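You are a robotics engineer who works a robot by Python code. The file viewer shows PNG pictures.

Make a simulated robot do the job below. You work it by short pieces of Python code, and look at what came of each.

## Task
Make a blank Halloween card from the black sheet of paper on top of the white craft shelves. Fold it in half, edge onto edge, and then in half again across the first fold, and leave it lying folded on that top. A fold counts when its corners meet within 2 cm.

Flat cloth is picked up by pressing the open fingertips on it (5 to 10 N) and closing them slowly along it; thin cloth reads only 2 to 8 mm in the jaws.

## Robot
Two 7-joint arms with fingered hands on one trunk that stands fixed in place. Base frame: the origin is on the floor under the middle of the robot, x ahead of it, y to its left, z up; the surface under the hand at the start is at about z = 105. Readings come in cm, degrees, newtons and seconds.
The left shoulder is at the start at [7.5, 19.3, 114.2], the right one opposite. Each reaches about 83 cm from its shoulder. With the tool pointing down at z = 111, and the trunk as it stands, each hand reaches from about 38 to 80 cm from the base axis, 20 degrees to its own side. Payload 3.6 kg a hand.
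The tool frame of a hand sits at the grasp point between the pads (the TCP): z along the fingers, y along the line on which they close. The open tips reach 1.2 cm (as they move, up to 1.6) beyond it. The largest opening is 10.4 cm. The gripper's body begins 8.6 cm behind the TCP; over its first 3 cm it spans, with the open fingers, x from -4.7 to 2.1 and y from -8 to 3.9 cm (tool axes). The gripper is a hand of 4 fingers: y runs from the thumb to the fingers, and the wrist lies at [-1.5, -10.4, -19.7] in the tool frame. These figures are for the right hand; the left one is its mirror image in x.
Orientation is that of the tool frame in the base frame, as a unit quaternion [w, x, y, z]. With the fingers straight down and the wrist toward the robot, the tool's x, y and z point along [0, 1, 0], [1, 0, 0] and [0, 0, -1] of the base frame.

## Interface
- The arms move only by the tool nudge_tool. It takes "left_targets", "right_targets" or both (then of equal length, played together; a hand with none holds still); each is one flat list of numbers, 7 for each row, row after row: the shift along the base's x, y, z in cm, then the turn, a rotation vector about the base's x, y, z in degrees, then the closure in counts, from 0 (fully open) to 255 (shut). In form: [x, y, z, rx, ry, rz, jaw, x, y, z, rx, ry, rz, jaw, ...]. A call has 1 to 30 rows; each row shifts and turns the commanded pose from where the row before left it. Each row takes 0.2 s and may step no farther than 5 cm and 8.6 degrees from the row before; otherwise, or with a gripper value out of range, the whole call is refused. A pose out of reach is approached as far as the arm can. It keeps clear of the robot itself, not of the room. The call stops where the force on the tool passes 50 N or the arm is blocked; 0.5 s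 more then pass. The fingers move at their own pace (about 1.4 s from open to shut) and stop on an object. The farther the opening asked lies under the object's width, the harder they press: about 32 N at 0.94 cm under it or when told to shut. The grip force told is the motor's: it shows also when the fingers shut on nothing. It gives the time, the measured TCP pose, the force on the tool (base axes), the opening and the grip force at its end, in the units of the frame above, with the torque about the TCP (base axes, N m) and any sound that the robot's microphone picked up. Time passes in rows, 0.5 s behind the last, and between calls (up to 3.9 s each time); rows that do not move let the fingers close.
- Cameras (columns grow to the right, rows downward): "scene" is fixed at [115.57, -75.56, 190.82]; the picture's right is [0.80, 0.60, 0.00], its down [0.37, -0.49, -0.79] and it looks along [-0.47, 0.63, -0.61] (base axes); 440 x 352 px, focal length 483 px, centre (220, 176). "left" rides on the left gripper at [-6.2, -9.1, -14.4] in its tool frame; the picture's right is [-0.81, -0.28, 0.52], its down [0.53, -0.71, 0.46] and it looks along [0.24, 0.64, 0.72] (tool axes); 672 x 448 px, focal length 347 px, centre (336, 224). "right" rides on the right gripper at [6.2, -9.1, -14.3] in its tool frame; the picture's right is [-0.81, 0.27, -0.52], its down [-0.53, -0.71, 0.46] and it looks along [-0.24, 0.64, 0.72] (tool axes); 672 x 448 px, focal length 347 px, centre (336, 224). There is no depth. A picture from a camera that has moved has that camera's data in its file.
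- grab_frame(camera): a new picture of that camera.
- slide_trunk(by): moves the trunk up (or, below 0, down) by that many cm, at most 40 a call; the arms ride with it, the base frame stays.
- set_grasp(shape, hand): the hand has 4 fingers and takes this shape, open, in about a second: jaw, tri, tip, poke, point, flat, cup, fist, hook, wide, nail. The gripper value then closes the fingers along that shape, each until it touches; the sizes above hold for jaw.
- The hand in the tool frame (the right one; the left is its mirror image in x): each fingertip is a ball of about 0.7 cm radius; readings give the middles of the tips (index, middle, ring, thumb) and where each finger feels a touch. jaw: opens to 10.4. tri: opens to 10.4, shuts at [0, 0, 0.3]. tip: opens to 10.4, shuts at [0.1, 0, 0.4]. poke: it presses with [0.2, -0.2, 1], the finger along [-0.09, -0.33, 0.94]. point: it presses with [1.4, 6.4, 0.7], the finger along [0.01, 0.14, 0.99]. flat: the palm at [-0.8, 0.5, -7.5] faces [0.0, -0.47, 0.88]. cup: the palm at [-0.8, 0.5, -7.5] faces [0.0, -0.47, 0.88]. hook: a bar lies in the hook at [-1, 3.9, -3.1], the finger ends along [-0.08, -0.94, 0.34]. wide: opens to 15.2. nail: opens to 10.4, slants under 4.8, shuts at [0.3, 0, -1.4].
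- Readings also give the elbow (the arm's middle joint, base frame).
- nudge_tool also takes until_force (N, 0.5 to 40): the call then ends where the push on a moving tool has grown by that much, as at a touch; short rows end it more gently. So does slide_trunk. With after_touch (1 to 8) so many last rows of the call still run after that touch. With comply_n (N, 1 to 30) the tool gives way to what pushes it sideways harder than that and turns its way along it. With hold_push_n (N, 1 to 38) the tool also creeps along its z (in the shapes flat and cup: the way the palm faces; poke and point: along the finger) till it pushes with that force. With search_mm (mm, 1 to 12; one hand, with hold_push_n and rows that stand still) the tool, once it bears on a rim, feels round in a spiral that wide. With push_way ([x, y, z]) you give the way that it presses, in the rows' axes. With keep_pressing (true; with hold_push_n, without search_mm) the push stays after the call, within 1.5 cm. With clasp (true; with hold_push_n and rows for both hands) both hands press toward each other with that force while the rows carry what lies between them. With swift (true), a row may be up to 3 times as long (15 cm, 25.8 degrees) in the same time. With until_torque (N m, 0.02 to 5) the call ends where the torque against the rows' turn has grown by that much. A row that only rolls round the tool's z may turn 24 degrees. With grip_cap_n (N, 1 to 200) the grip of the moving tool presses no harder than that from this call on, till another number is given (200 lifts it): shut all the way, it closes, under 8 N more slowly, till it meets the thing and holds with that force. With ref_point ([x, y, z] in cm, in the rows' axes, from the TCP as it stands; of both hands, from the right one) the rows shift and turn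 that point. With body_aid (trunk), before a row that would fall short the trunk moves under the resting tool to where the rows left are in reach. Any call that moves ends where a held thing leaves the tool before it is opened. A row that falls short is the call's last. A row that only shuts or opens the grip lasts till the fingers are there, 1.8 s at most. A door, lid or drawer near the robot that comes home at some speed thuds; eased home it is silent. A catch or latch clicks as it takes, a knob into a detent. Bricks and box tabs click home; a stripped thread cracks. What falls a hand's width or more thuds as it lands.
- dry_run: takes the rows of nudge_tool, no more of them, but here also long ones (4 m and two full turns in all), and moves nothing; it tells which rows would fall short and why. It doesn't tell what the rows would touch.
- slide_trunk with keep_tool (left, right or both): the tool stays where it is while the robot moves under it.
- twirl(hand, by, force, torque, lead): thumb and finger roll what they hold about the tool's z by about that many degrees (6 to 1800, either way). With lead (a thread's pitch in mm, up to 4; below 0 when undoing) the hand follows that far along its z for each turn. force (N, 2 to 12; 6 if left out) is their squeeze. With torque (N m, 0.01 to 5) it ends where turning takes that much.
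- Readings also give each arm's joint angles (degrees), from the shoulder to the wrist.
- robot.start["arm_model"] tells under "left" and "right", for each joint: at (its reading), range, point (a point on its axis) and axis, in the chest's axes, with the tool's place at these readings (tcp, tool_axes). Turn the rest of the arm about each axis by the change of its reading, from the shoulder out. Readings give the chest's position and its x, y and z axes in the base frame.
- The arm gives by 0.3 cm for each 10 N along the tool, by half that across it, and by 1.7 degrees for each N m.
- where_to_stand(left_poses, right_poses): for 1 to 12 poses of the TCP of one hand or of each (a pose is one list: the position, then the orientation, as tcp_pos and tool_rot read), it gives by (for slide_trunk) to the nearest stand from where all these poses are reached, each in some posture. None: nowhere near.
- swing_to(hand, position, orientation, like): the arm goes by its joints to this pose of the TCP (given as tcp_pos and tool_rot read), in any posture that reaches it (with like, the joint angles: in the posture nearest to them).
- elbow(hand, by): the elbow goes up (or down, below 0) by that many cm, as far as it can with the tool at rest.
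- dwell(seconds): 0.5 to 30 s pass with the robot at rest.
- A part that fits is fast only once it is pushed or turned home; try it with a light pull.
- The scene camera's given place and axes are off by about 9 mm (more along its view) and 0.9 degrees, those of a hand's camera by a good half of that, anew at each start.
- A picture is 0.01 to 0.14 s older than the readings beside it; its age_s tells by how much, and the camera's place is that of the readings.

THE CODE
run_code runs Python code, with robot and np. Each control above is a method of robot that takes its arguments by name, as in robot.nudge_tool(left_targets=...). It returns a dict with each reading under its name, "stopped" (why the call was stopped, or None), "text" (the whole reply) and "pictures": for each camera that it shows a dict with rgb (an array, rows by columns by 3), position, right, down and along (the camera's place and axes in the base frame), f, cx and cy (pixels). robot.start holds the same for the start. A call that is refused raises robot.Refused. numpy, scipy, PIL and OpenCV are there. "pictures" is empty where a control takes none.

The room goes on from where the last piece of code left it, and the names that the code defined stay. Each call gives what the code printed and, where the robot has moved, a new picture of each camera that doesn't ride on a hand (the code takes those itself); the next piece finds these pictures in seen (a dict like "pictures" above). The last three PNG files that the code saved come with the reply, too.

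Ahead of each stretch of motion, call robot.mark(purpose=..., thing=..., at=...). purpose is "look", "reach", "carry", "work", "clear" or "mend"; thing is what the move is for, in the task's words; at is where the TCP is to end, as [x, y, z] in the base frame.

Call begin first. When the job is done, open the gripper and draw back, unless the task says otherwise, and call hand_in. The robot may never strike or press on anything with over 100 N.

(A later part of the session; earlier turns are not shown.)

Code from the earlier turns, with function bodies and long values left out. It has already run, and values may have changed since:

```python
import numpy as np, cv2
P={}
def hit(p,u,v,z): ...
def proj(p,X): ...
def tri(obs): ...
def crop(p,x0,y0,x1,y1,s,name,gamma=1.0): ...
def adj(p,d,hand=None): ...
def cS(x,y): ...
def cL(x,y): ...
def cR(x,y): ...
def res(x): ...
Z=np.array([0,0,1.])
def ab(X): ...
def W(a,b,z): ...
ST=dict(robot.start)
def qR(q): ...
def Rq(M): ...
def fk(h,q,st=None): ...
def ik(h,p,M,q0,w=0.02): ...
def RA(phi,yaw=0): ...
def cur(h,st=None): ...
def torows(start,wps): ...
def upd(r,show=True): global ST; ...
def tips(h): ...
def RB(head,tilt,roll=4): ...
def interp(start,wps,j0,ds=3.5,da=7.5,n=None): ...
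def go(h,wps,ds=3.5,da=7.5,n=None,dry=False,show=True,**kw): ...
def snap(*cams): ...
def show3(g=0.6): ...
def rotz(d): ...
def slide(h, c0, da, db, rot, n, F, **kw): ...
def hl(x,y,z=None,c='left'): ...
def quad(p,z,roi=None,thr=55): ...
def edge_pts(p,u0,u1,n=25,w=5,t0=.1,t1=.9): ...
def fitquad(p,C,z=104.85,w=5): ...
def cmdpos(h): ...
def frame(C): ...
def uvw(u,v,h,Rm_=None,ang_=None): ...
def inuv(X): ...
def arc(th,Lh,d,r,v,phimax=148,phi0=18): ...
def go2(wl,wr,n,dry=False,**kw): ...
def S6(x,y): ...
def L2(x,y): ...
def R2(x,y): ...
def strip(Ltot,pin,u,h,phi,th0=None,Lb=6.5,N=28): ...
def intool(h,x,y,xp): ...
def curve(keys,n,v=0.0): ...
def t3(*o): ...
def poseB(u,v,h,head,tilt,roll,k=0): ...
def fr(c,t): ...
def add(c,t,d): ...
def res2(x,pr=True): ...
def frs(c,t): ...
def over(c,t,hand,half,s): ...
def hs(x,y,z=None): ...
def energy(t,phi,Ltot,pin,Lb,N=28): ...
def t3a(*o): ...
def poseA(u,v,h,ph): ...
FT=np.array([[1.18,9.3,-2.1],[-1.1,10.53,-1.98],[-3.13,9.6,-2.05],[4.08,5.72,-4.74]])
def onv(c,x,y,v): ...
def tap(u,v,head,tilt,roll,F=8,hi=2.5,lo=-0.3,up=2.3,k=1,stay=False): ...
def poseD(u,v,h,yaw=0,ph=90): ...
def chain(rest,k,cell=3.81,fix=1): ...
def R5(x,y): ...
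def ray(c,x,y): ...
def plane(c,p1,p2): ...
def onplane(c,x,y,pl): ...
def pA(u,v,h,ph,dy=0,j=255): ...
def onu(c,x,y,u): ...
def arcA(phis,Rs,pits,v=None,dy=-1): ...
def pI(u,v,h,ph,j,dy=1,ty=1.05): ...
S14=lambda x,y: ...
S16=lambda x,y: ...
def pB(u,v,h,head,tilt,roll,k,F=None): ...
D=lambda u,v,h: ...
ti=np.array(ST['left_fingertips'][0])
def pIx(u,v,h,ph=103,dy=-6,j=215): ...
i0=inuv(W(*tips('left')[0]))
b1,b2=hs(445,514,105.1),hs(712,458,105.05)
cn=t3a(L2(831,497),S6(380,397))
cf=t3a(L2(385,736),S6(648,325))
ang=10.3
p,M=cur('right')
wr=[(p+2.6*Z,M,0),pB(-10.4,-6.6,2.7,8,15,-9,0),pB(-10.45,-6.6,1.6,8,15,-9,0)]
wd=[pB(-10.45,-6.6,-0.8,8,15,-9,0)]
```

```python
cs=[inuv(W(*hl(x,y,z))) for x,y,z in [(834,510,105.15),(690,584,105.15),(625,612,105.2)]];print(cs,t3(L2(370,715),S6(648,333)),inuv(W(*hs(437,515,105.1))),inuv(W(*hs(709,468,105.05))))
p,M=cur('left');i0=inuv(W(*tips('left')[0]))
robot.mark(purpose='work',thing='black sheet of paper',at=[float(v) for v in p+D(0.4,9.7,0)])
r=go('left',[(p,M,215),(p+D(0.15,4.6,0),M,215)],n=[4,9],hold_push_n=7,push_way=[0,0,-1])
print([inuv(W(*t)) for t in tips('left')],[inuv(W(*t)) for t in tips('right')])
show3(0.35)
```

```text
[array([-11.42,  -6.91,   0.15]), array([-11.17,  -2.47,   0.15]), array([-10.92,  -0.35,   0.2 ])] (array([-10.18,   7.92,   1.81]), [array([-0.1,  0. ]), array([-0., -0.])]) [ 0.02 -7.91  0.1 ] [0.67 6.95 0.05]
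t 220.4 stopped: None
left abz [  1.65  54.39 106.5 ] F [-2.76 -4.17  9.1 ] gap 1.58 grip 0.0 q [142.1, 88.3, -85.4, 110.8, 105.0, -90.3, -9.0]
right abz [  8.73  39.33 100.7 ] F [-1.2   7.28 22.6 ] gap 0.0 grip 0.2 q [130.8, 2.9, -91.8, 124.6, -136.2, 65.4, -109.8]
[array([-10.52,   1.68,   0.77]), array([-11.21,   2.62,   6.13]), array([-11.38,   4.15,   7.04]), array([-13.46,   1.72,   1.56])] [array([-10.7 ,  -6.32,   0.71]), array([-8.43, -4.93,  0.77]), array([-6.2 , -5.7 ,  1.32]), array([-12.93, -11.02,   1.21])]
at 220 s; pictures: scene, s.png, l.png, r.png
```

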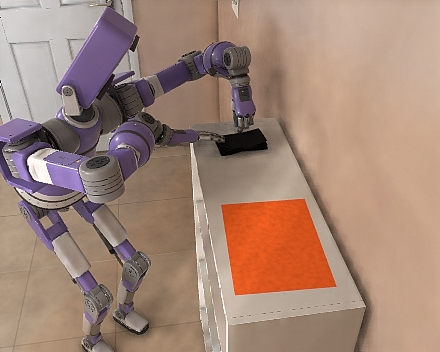

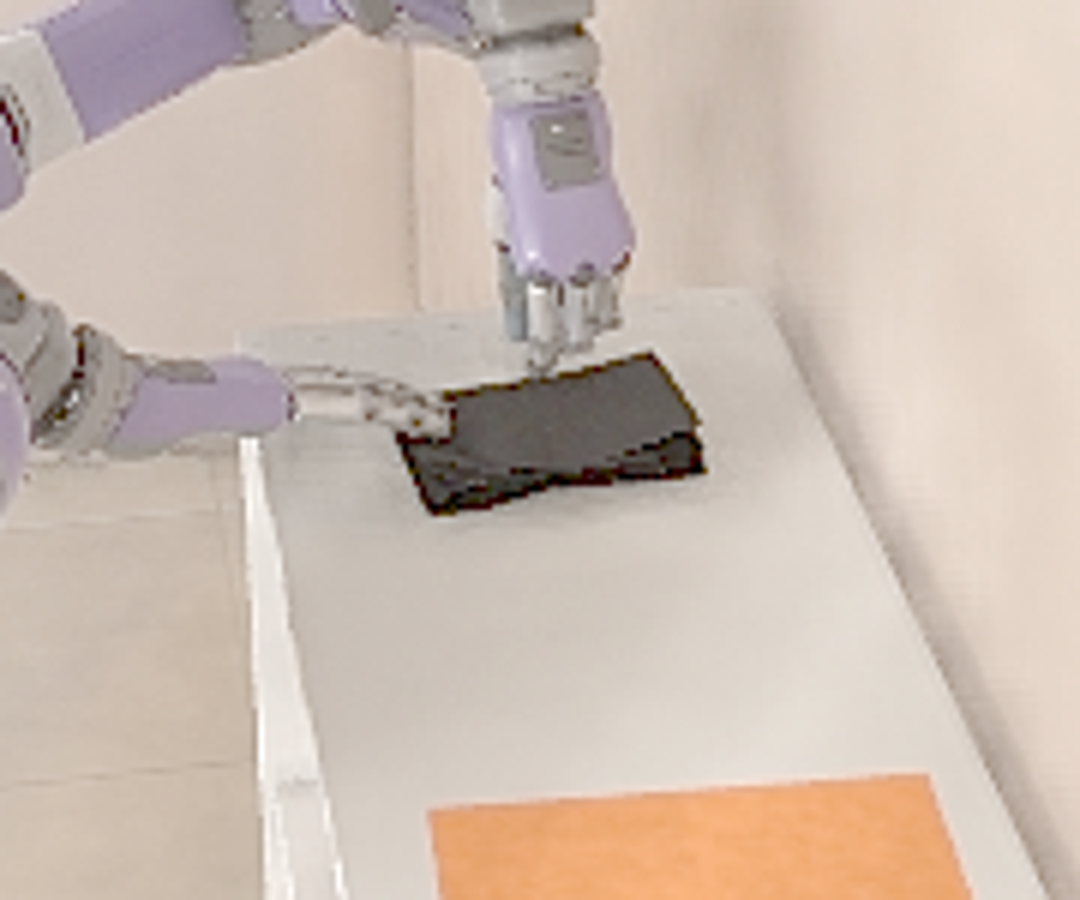

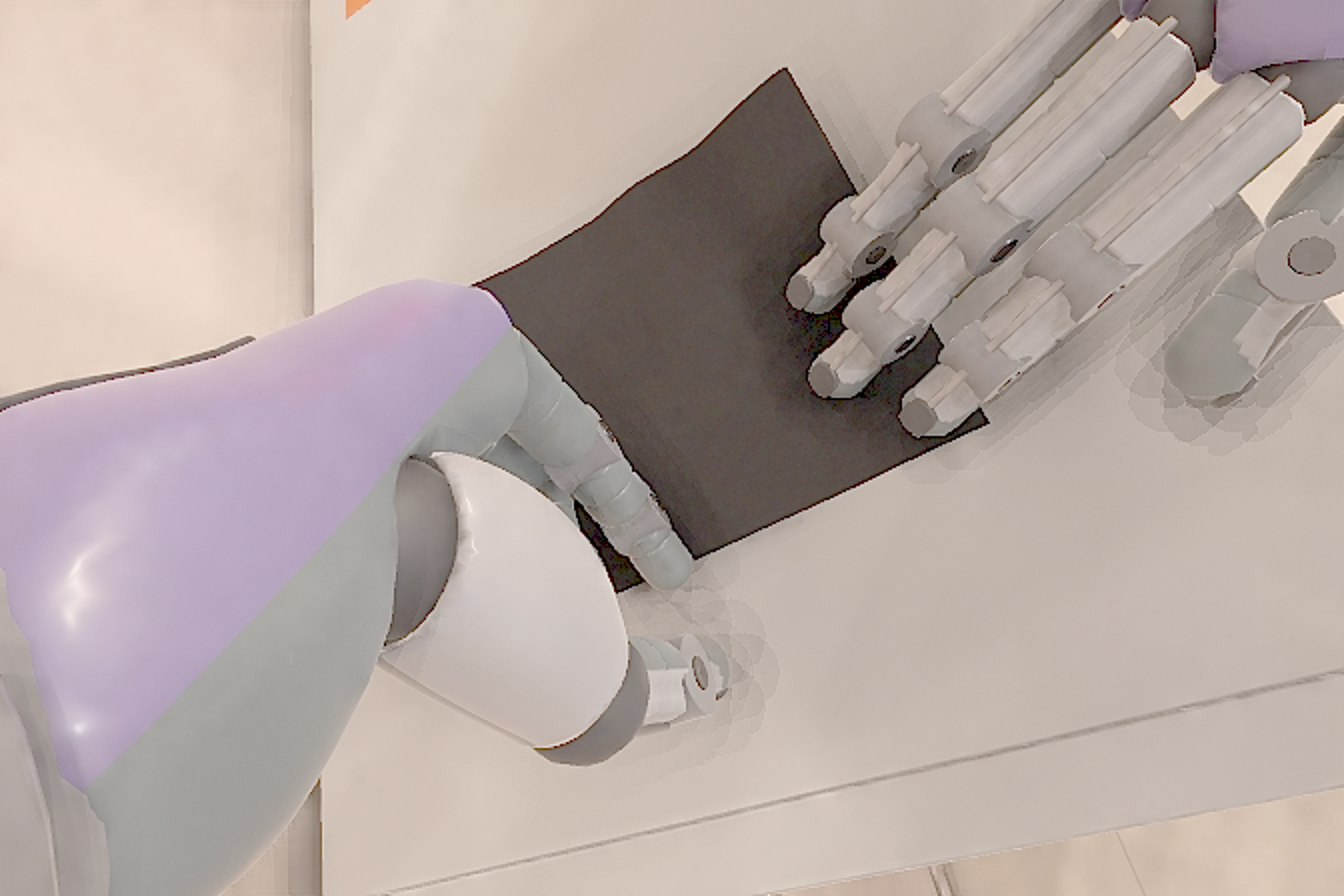

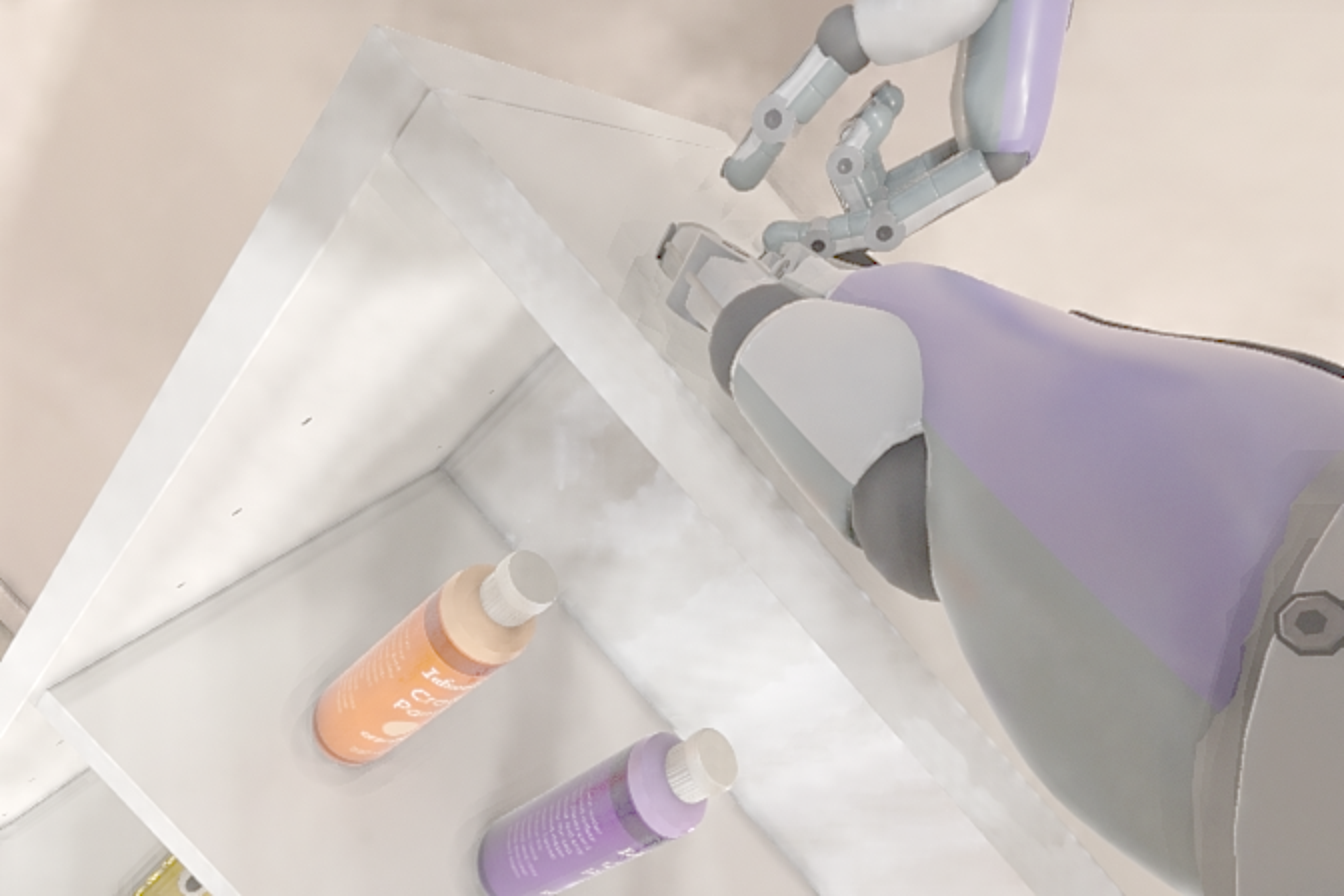

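```python
cs=np.array([inuv(W(*hl(x,y,z))) for x,y,z in [(988,423,105.15),(840,492,105.15),(695,559,105.15),(617,592,105.2)]]);print(cs,inuv(W(*hs(655,354,105.6))),inuv(W(*hs(433,515,105.1))),inuv(W(*hs(706,472,105.05))))
k=np.polyfit(cs[:,1],cs[:,0],1);uc=lambda v:np.polyval(k,v)
p,M=cur('left');i0=inuv(W(*tips('left')[0]));print(i0,uc(i0[1]),uc(7))
w=[(p+D(uc(2.4)+0.8-i0[0],2.4-i0[1],0),M,215),(p+D(uc(6.8)+0.9-i0[0],6.8-i0[1],0),M,215),(p+D(uc(6.8)+0.9-i0[0],6.8-i0[1],0),M,215)]
r=go('left',w,n=[3,9,1],hold_push_n=7,push_way=[0,0,-1])
print([inuv(W(*t)) for t in tips('left')],[inuv(W(*t)) for t in tips('right')])
show3(0.35)
```

```text
[[-11.56  -6.94   0.15]
 [-11.16  -3.1    0.15]
 [-10.7    1.19   0.15]
 [-10.36   3.7    0.2 ]] [-9.82  8.24  0.6 ] [-0.05 -8.1   0.1 ] [0.96 6.65 0.05]
[-10.52   1.68   0.77] -10.615212926500039 -10.022851781738007
t 223.5 stopped: None
left abz [  2.05  59.64 106.77] F [ 0.35 -4.03  5.6 ] gap 1.63 grip 0.1 q [139.7, 83.0, -85.3, 97.7, 103.8, -90.2, -17.2]
right abz [  8.71  39.26 100.76] F [-0.64  3.32 23.3 ] gap 0.0 grip 0.1 q [131.0, 2.9, -91.7, 124.7, -135.9, 65.5, -109.9]
[array([-8.93,  6.66,  1.1 ]), array([-9.88,  7.71,  6.4 ]), array([-10.05,   9.24,   7.31]), array([-12.13,   6.81,   1.83])] [array([-10.61,  -6.39,   0.74]), array([-8.45, -4.99,  0.82]), array([-6.21, -5.75,  1.36]), array([-12.94, -11.09,   1.29])]
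at 224 s; pictures: scene, s.png, l.png, r.png
```

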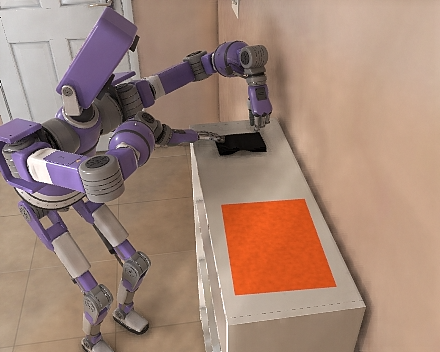

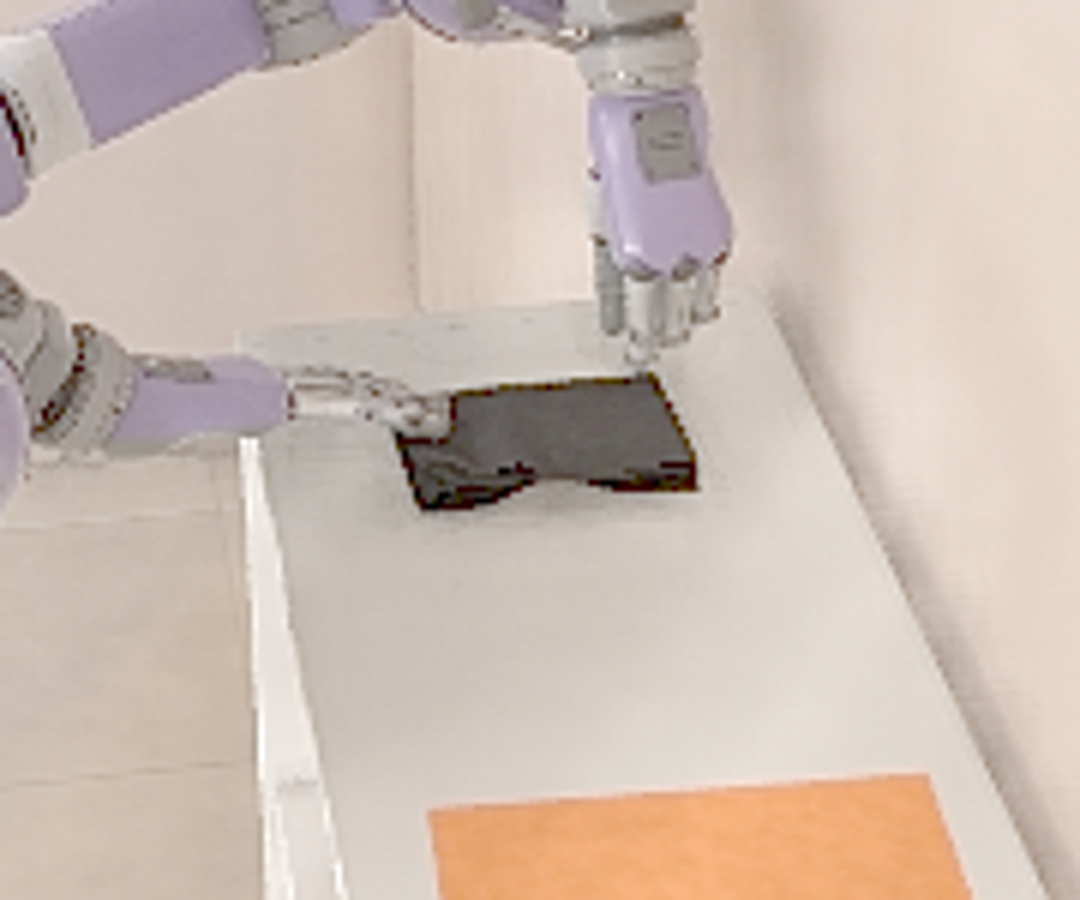

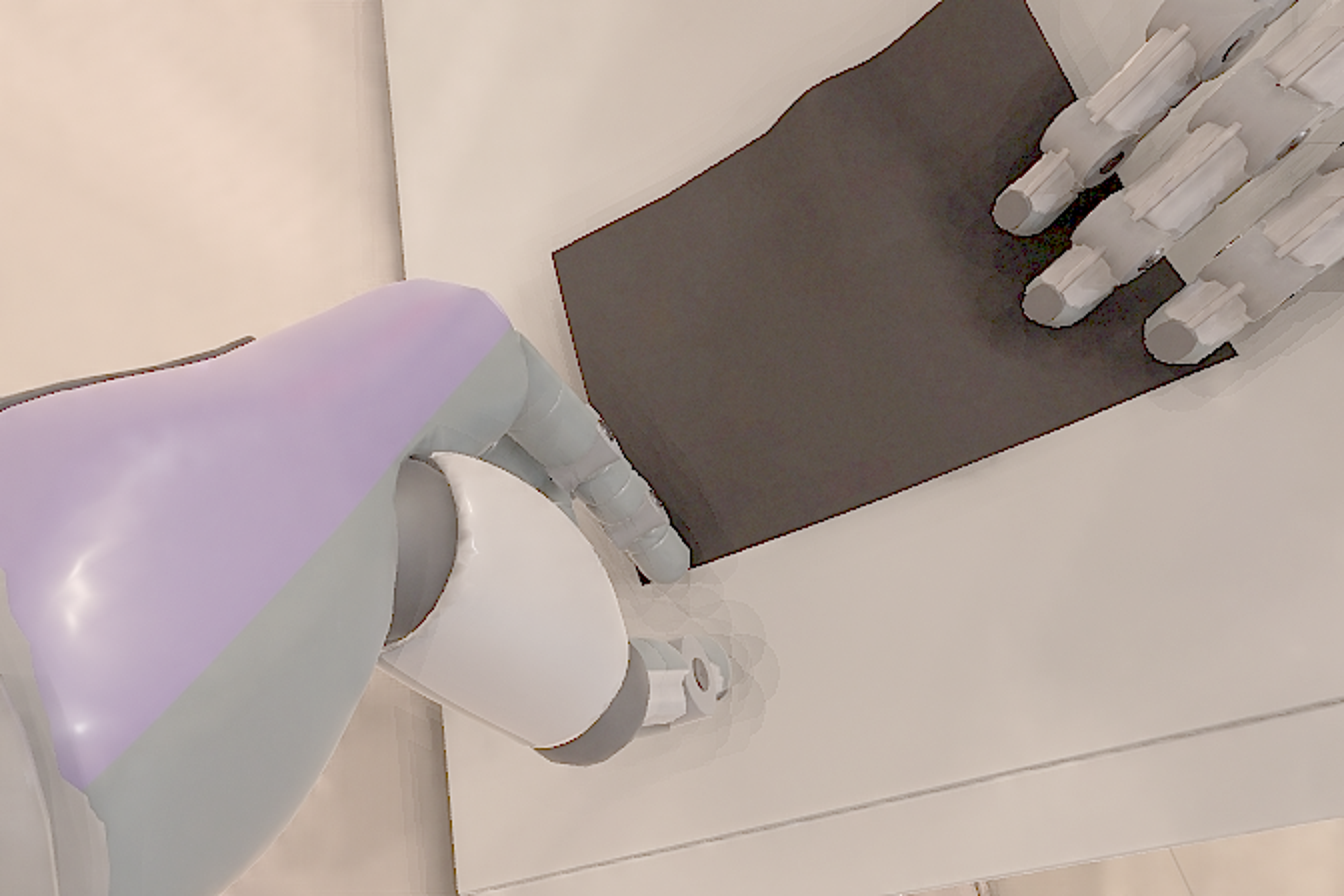

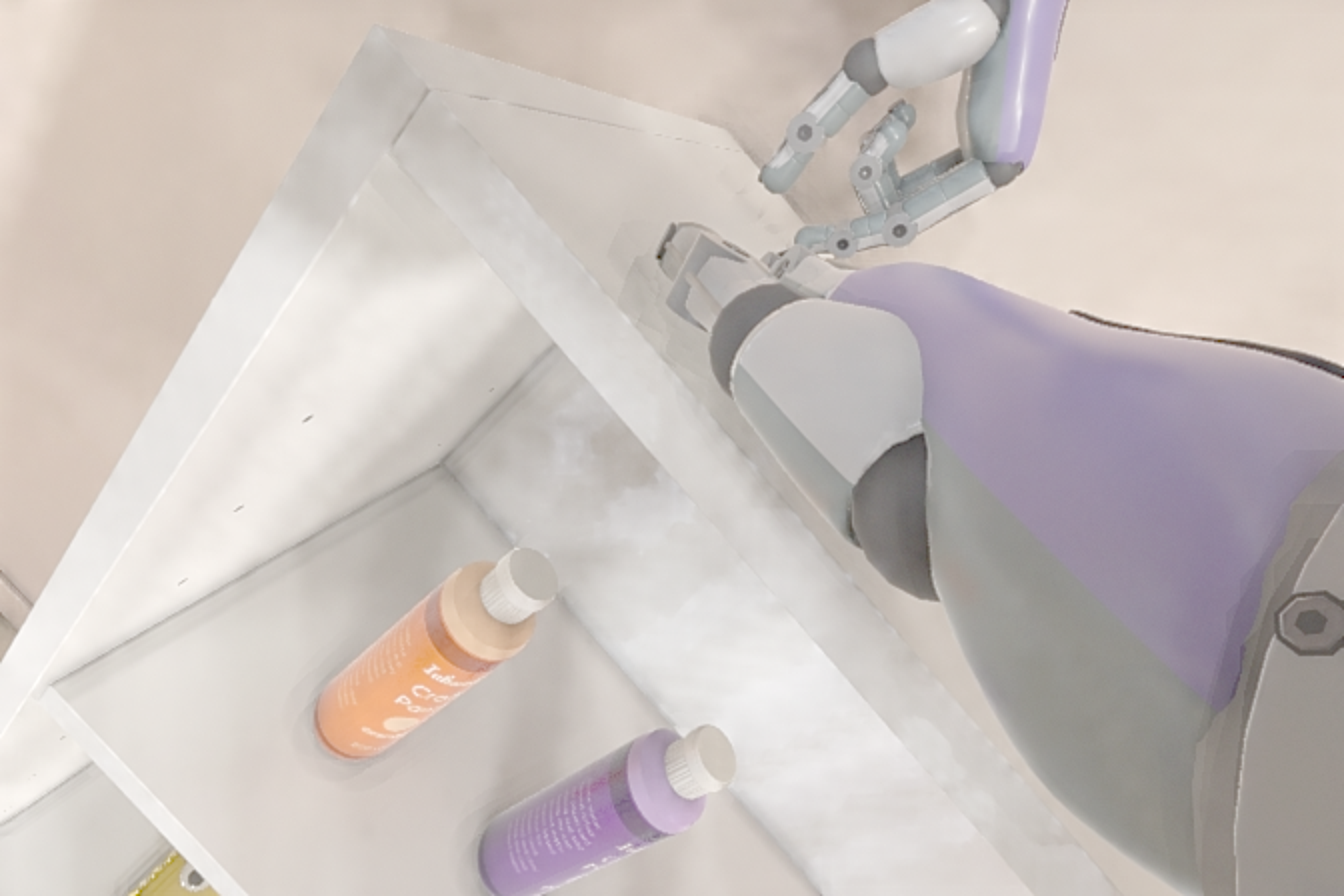

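```python
print([inuv(W(*hl(x,y,z))) for x,y,z in [(1238,354,105.15),(900,494,105.15),(692,567,105.15),(643,585,105.2)]],inuv(W(*hs(423,511,105.1))),inuv(W(*hs(697,491,105.05))))
pl_,Ml=cur('left');pr_,Mr=cur('right')
wl=[(pl_+D(-0.5,0.5,2.5),Ml,215),(pl_+D(-3.5,0,8),Ml,215)]
wr=[(pr_+D(0,0,1.6),Mr,0),(pr_+D(-0.7,0.1,3.2),Mr,0)]
robot.mark(purpose='clear',thing='black sheet of paper',at=[float(v) for v in wr[-1][0]])
r=go2(wl,wr,([2,4],[3,3]))
print([inuv(W(*t)) for t in tips('right')],[inuv(W(*t)) for t in tips('left')])
show3(0.35)
```

```text
[array([-11.47,  -6.65,   0.15]), array([-10.41,   0.89,   0.15]), array([-9.25,  6.65,  0.15]), array([-8.98,  8.19,  0.2 ])] [-0.55 -8.47  0.1 ] [2.4  5.52 0.05]
t 226.0 stopped: None
left abz [ -1.37  59.38 114.45] F [-0.14 -0.42  0.1 ] gap 1.54 grip 0.1 q [146.2, 80.2, -77.4, 90.5, 104.9, -105.1, -17.8]
right abz [  8.41  38.78 102.54] F [ 0.   0.  -0.7] gap 9.6 grip 0.0 q [134.9, 1.5, -88.5, 122.3, -125.9, 66.5, -113.7]
[array([-11.1 ,  -6.47,   1.86]), array([-8.98, -4.99,  1.99]), array([-6.71, -5.78,  2.52]), array([-13.44, -11.12,   2.69])] [array([-12.45,   7.07,   8.8 ]), array([-13.28,   8.06,  14.08]), array([-13.45,   9.58,  15.  ]), array([-15.54,   7.17,   9.51])]
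at 226 s; pictures: scene, s.png, l.png, r.png
```

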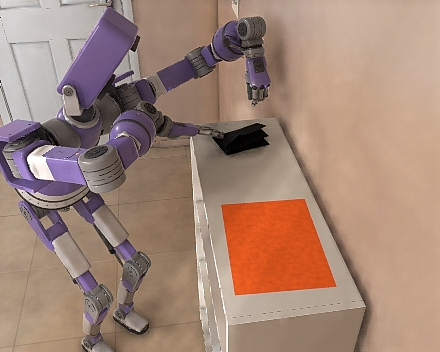

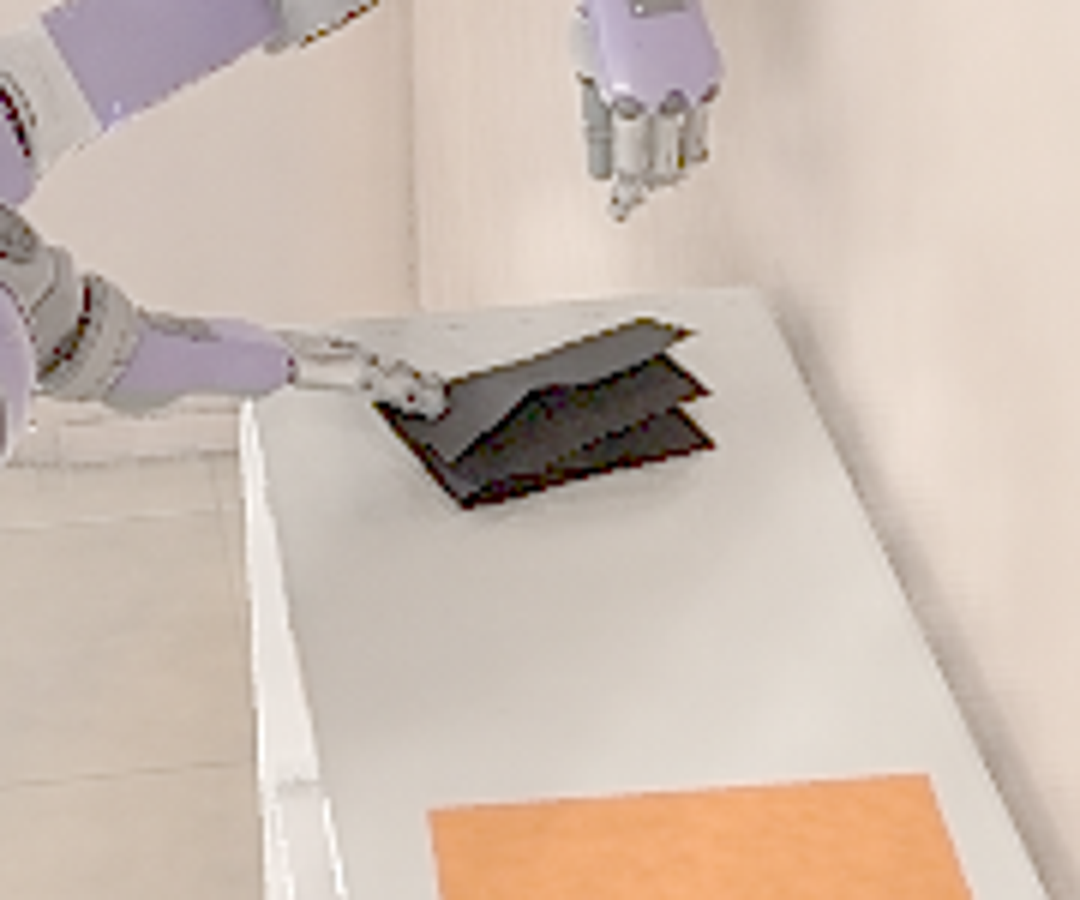

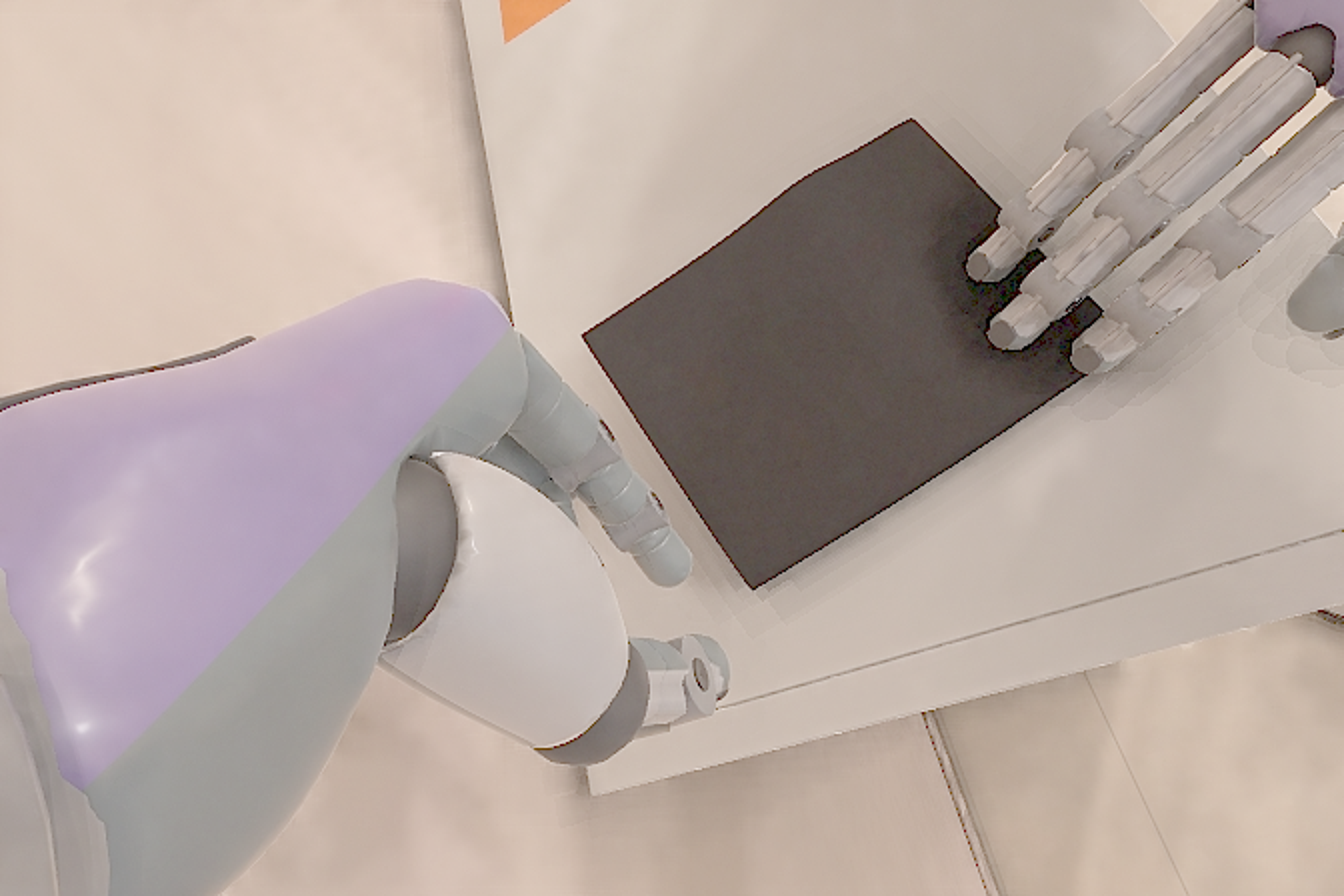

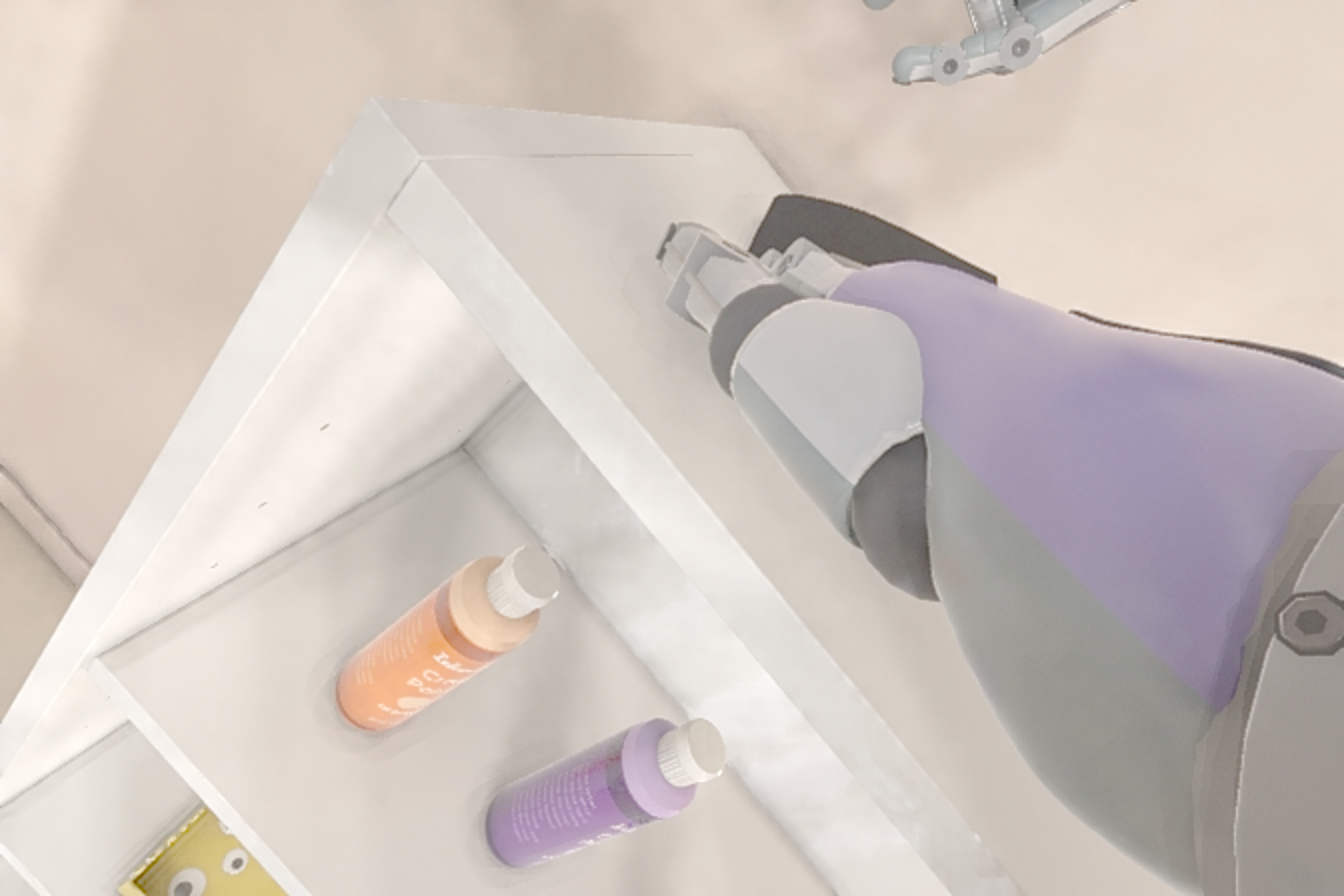

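```python
b1,b2=hs(465,508,105.3),hs(716,447,105.05);print(b1,b2,t3a(L2(752,589),S6(645,317)),hl(1085,376,105.3),hl(752,589,105.5),hs(374,404,105.3))
print('far outer',t3a(L2(582,335),S6(696,332)))
pr_,Mr=cur('right')
wr=[(pr_+D(-0.75,0,1.6),Mr,0),(pr_+D(-2.2,0,2.8),Mr,0),(pr_+D(-4.6,-0.3,3.7),Mr,0),(pr_+D(-5.4,-2.5,4.0),Mr,0)]
go('right',wr,n=[2,2,2,1],dry=True)
r=go('right',wr,n=[2,2,2,1])
print([inuv(W(*t)) for t in tips('right')])
show3(0.35)
crop(P['scene'],195,100,280,165,14,'s.png',0.3)
```

```text
[ 14.93  48.6  105.3 ] [ 11.15  62.67 105.05] (array([  0.2 ,  60.62, 106.47]), [array([-7.3,  1.7]), array([-1.6,  0.5])]) [  3.46  47.17 105.3 ] [  0.36  60.36 105.5 ] [  4.53  45.34 105.3 ]
far outer (array([  9.76,  61.77, 111.52]), [array([ 3. , -0.7]), array([ 0.6, -0.3])])
7 every row is in reach
right fingertips at the last pose, as now bent (base frame): [[29.7, 31.4, 110.8], [32.2, 31.3, 111.0], [33.7, 29.5, 111.5], [25.1, 28.9, 111.7]]
t 229.1 stopped: None
left abz [ -1.36  59.39 114.42] F [ 0.64 -0.07 -0.6 ] gap 1.54 grip 0.0 q [146.4, 80.1, -77.3, 90.3, 104.9, -105.4, -17.8]
right abz [  3.43  35.38 106.71] F [ 0.07  1.2  -1.1 ] gap 9.6 grip 0.0 q [143.8, -4.6, -81.4, 124.3, -117.7, 72.2, -106.4]
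[array([-16.61,  -8.93,   6.01]), array([-14.49,  -7.56,   6.  ]), array([-12.22,  -8.23,   6.68]), array([-18.95, -13.57,   6.85])]
at 229 s; pictures: scene, l.png, r.png, s.png
```

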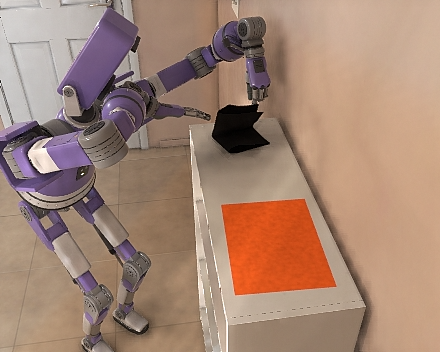

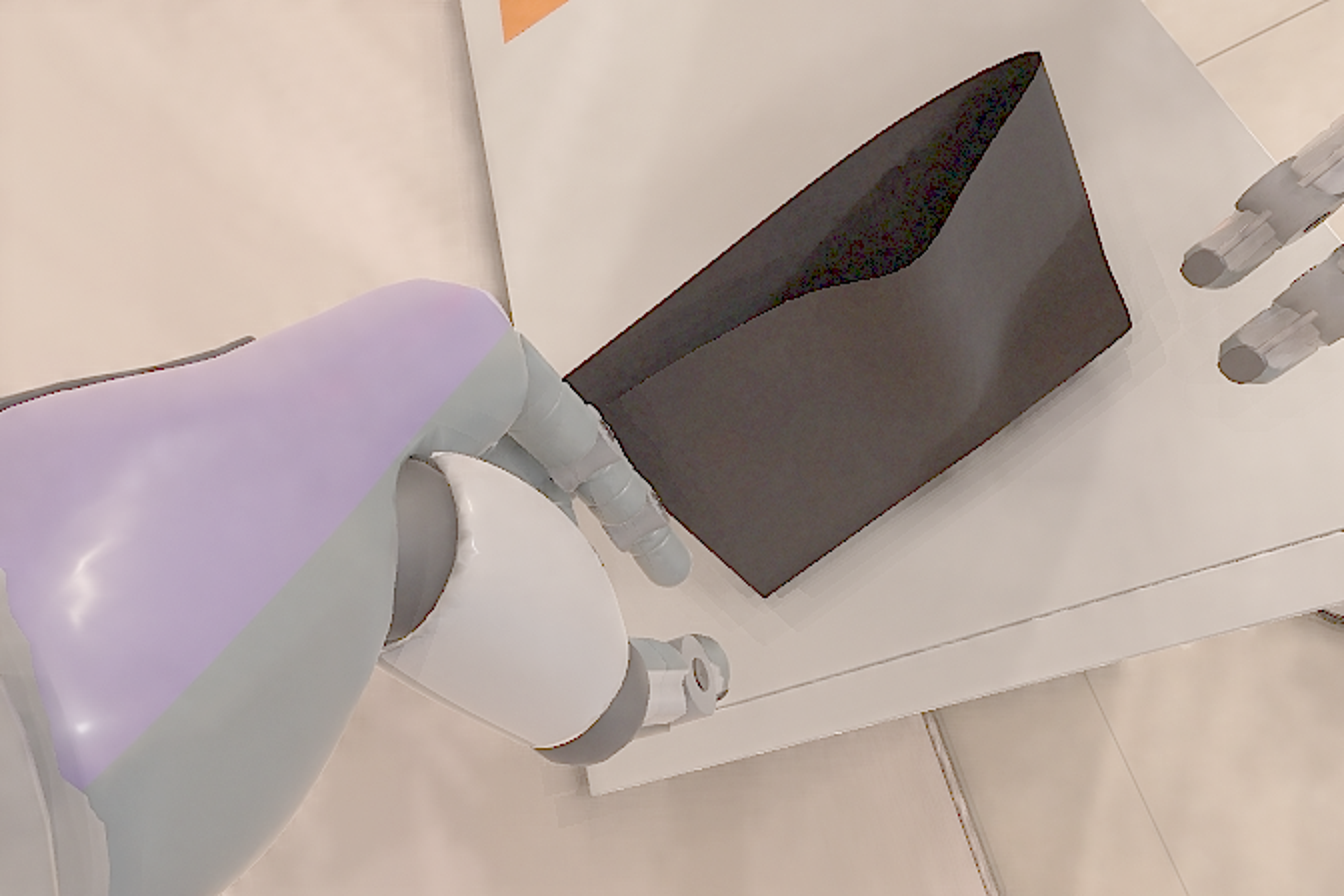

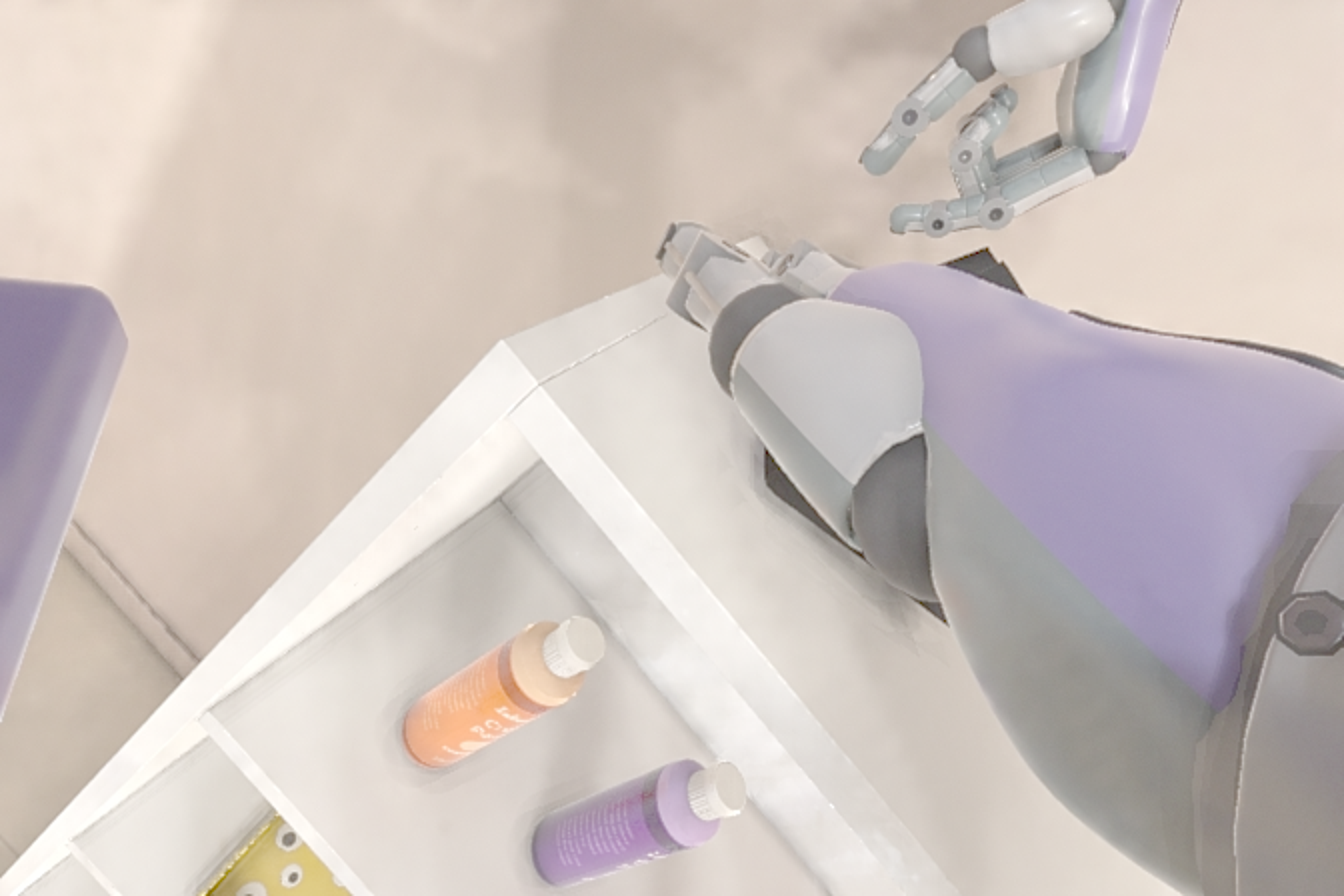

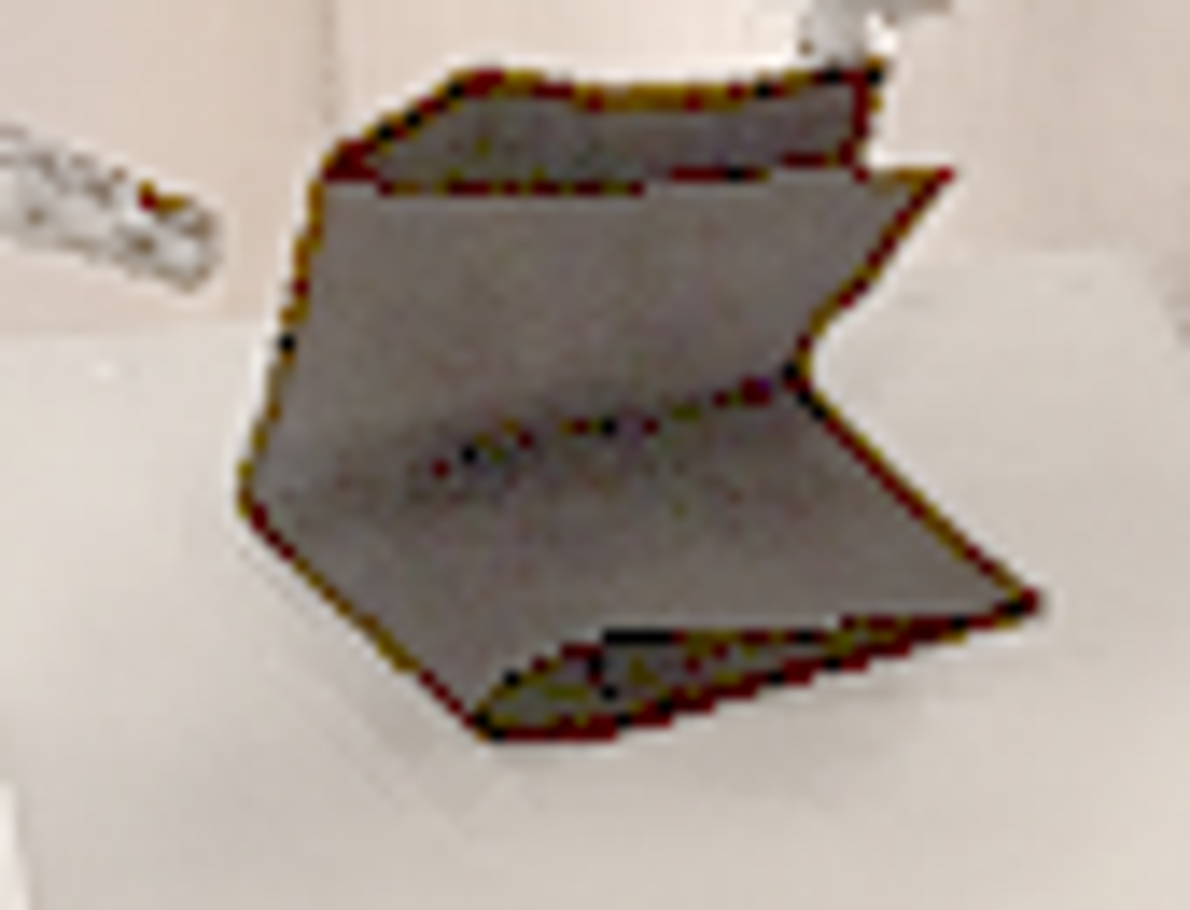

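```python
S14=lambda x,y:(P['scene'],195+x/14,100+y/14)
fi=t3a(L2(564,380),S14(955,172),R2(1001,261));fo=t3a(S14(883,65),R2(988,248));cf=t3a(L2(765,598),S14(790,372));cn=t3a(L2(1131,326),S14(240,490),R2(765,484));fn=t3a(L2(1040,52),S14(322,165))
bn=ab(hit(*S14(478,725),106.3));bf=ab(hit(*S14(1043,603),105.1))
for n_,x in zip('fi fo cf cn fn bn bf'.split(),[fi,fo,cf,cn,fn,bn,bf]): print(n_,x)
def angl(top,c,b):
    d=(b-c)[:2];d/=np.linalg.norm(d);t=top-c;return np.degrees(np.arctan2(t[2],t[:2]@d)),np.linalg.norm(t)
print(angl(fi[0],cf[0],bf),angl(fo[0],cf[0],bf),angl(fn[0],cn[0],bn))
print('before',angl(np.array([7.2,57.44,115.26]),np.array([1.12,55.84,105.12]),np.array([11.79,58.86,105.1])),angl(np.array([5.37,57.02,115.54]),np.array([1.12,55.84,105.12]),np.array([11.79,58.86,105.1])))
crop(P['left'],260,10,600,320,4,'l.png',0.28)
```

```text
fi (array([  5.69,  61.3 , 115.01]), [array([-1.8,  3.8]), array([-0.4, -3.5]), array([-3.8, 11.6])])
fo (array([  3.94,  60.13, 115.76]), [array([-0. , -0.4]), array([-0.6,  1.1])])
cf (array([ -0.11,  59.59, 105.28]), [array([ 5.5, -1.3]), array([ 1.2, -0.4])])
cn (array([  4.35,  45.33, 105.86]), [array([ 1.1, -1.7]), array([0. , 0.6]), array([-0. , -2.8])])
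fn (array([  7.19,  46.97, 116.11]), [array([ 2.2, -1. ]), array([0.3, 0. ])])
bn [ 14.9   49.11 106.3 ]
bf [ 10.44  62.89 105.1 ]
(np.float64(58.13538678950884), np.float64(11.453277848929547)) (np.float64(68.99603144725799), np.float64(11.25021921804621)) (np.float64(72.53528230959535), np.float64(10.761215159148112))
before (np.float64(58.204651302633636), np.float64(11.930884292457119)) (np.float64(67.05738666617765), np.float64(11.315091692072144))
at 229 s; pictures: l.png
```

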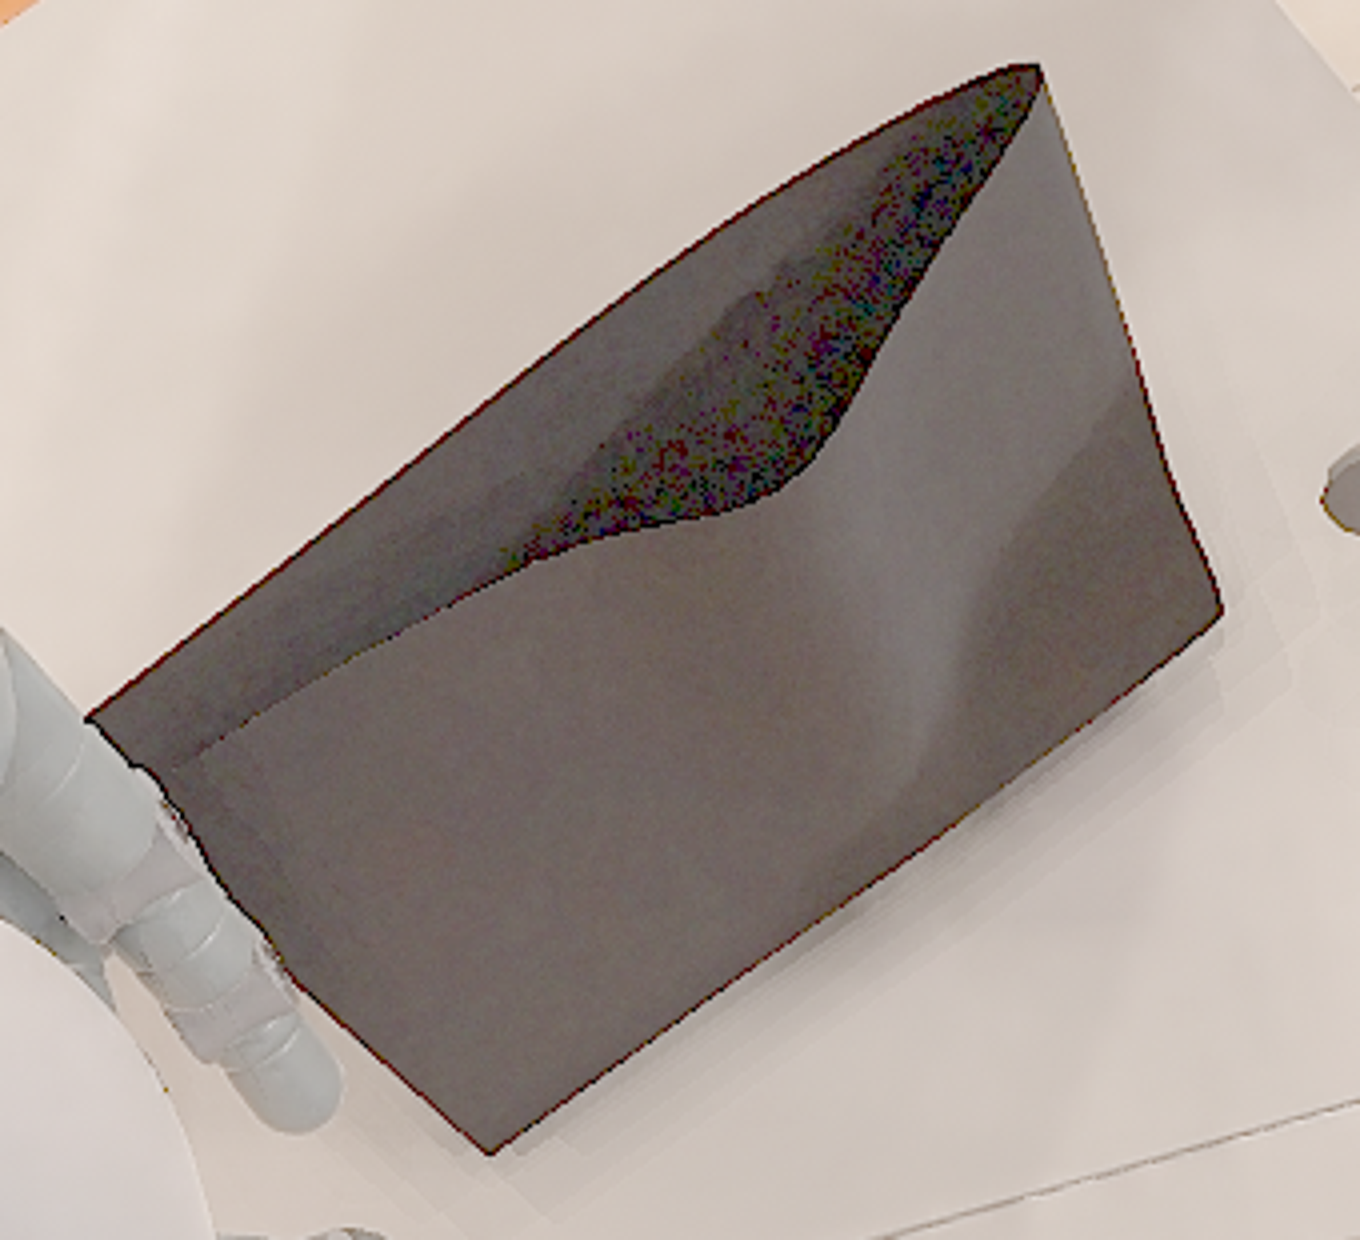

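```python
ang=17.3;Rm=np.array([12.91,55.82])
print([inuv(W(*t)) for t in tips('right')])
for x in [fi[0],fo[0],cf[0],cn[0],fn[0],bn,bf]: print(inuv(W(*x)))
wr=[pB(-13,-12,5.5,5,13,-8,0,FT),pB(-5.2,-12,3.4,15,11,-7,0,FT),pB(-6.7,-2,2.7,15,11,-7,0,FT)]
wd=[pB(-7.3,-2,1.2,15,11,-7,0,FT),pB(-7.3,-2,-0.6,15,11,-7,0,FT)]
print([inuv(wd[0][0]+wd[0][1]@f) for f in FT])
go('right',wr+wd,n=[3,3,4,2,2],dry=True)
```

```text
[array([-17.19,  -7.92,   6.01]), array([-14.92,  -6.82,   6.  ]), array([-12.75,  -7.77,   6.68]), array([-20.07, -12.24,   6.85])]
[-5.27  7.38 10.01]
[-7.29  6.78 10.76]
[-11.31   7.47   0.28]
[-11.29  -7.47   0.86]
[-8.09 -6.74 11.11]
[-0.1 -7.   1.3]
[-0.26  7.49  0.1 ]
[array([-7.3, -2. ,  1.2]), array([-5.46, -0.25,  1.72]), array([-3.25, -0.6 ,  1.76]), array([-9.17, -6.84,  2.31])]
14 every row is in reach
right fingertips at the last pose, as now bent (base frame): [[41.2, 32.2, 104.7], [43.7, 32.8, 104.7], [45.5, 31.3, 105.2], [37.4, 28.6, 105.4]]
at 229 s; pictures: scene
```

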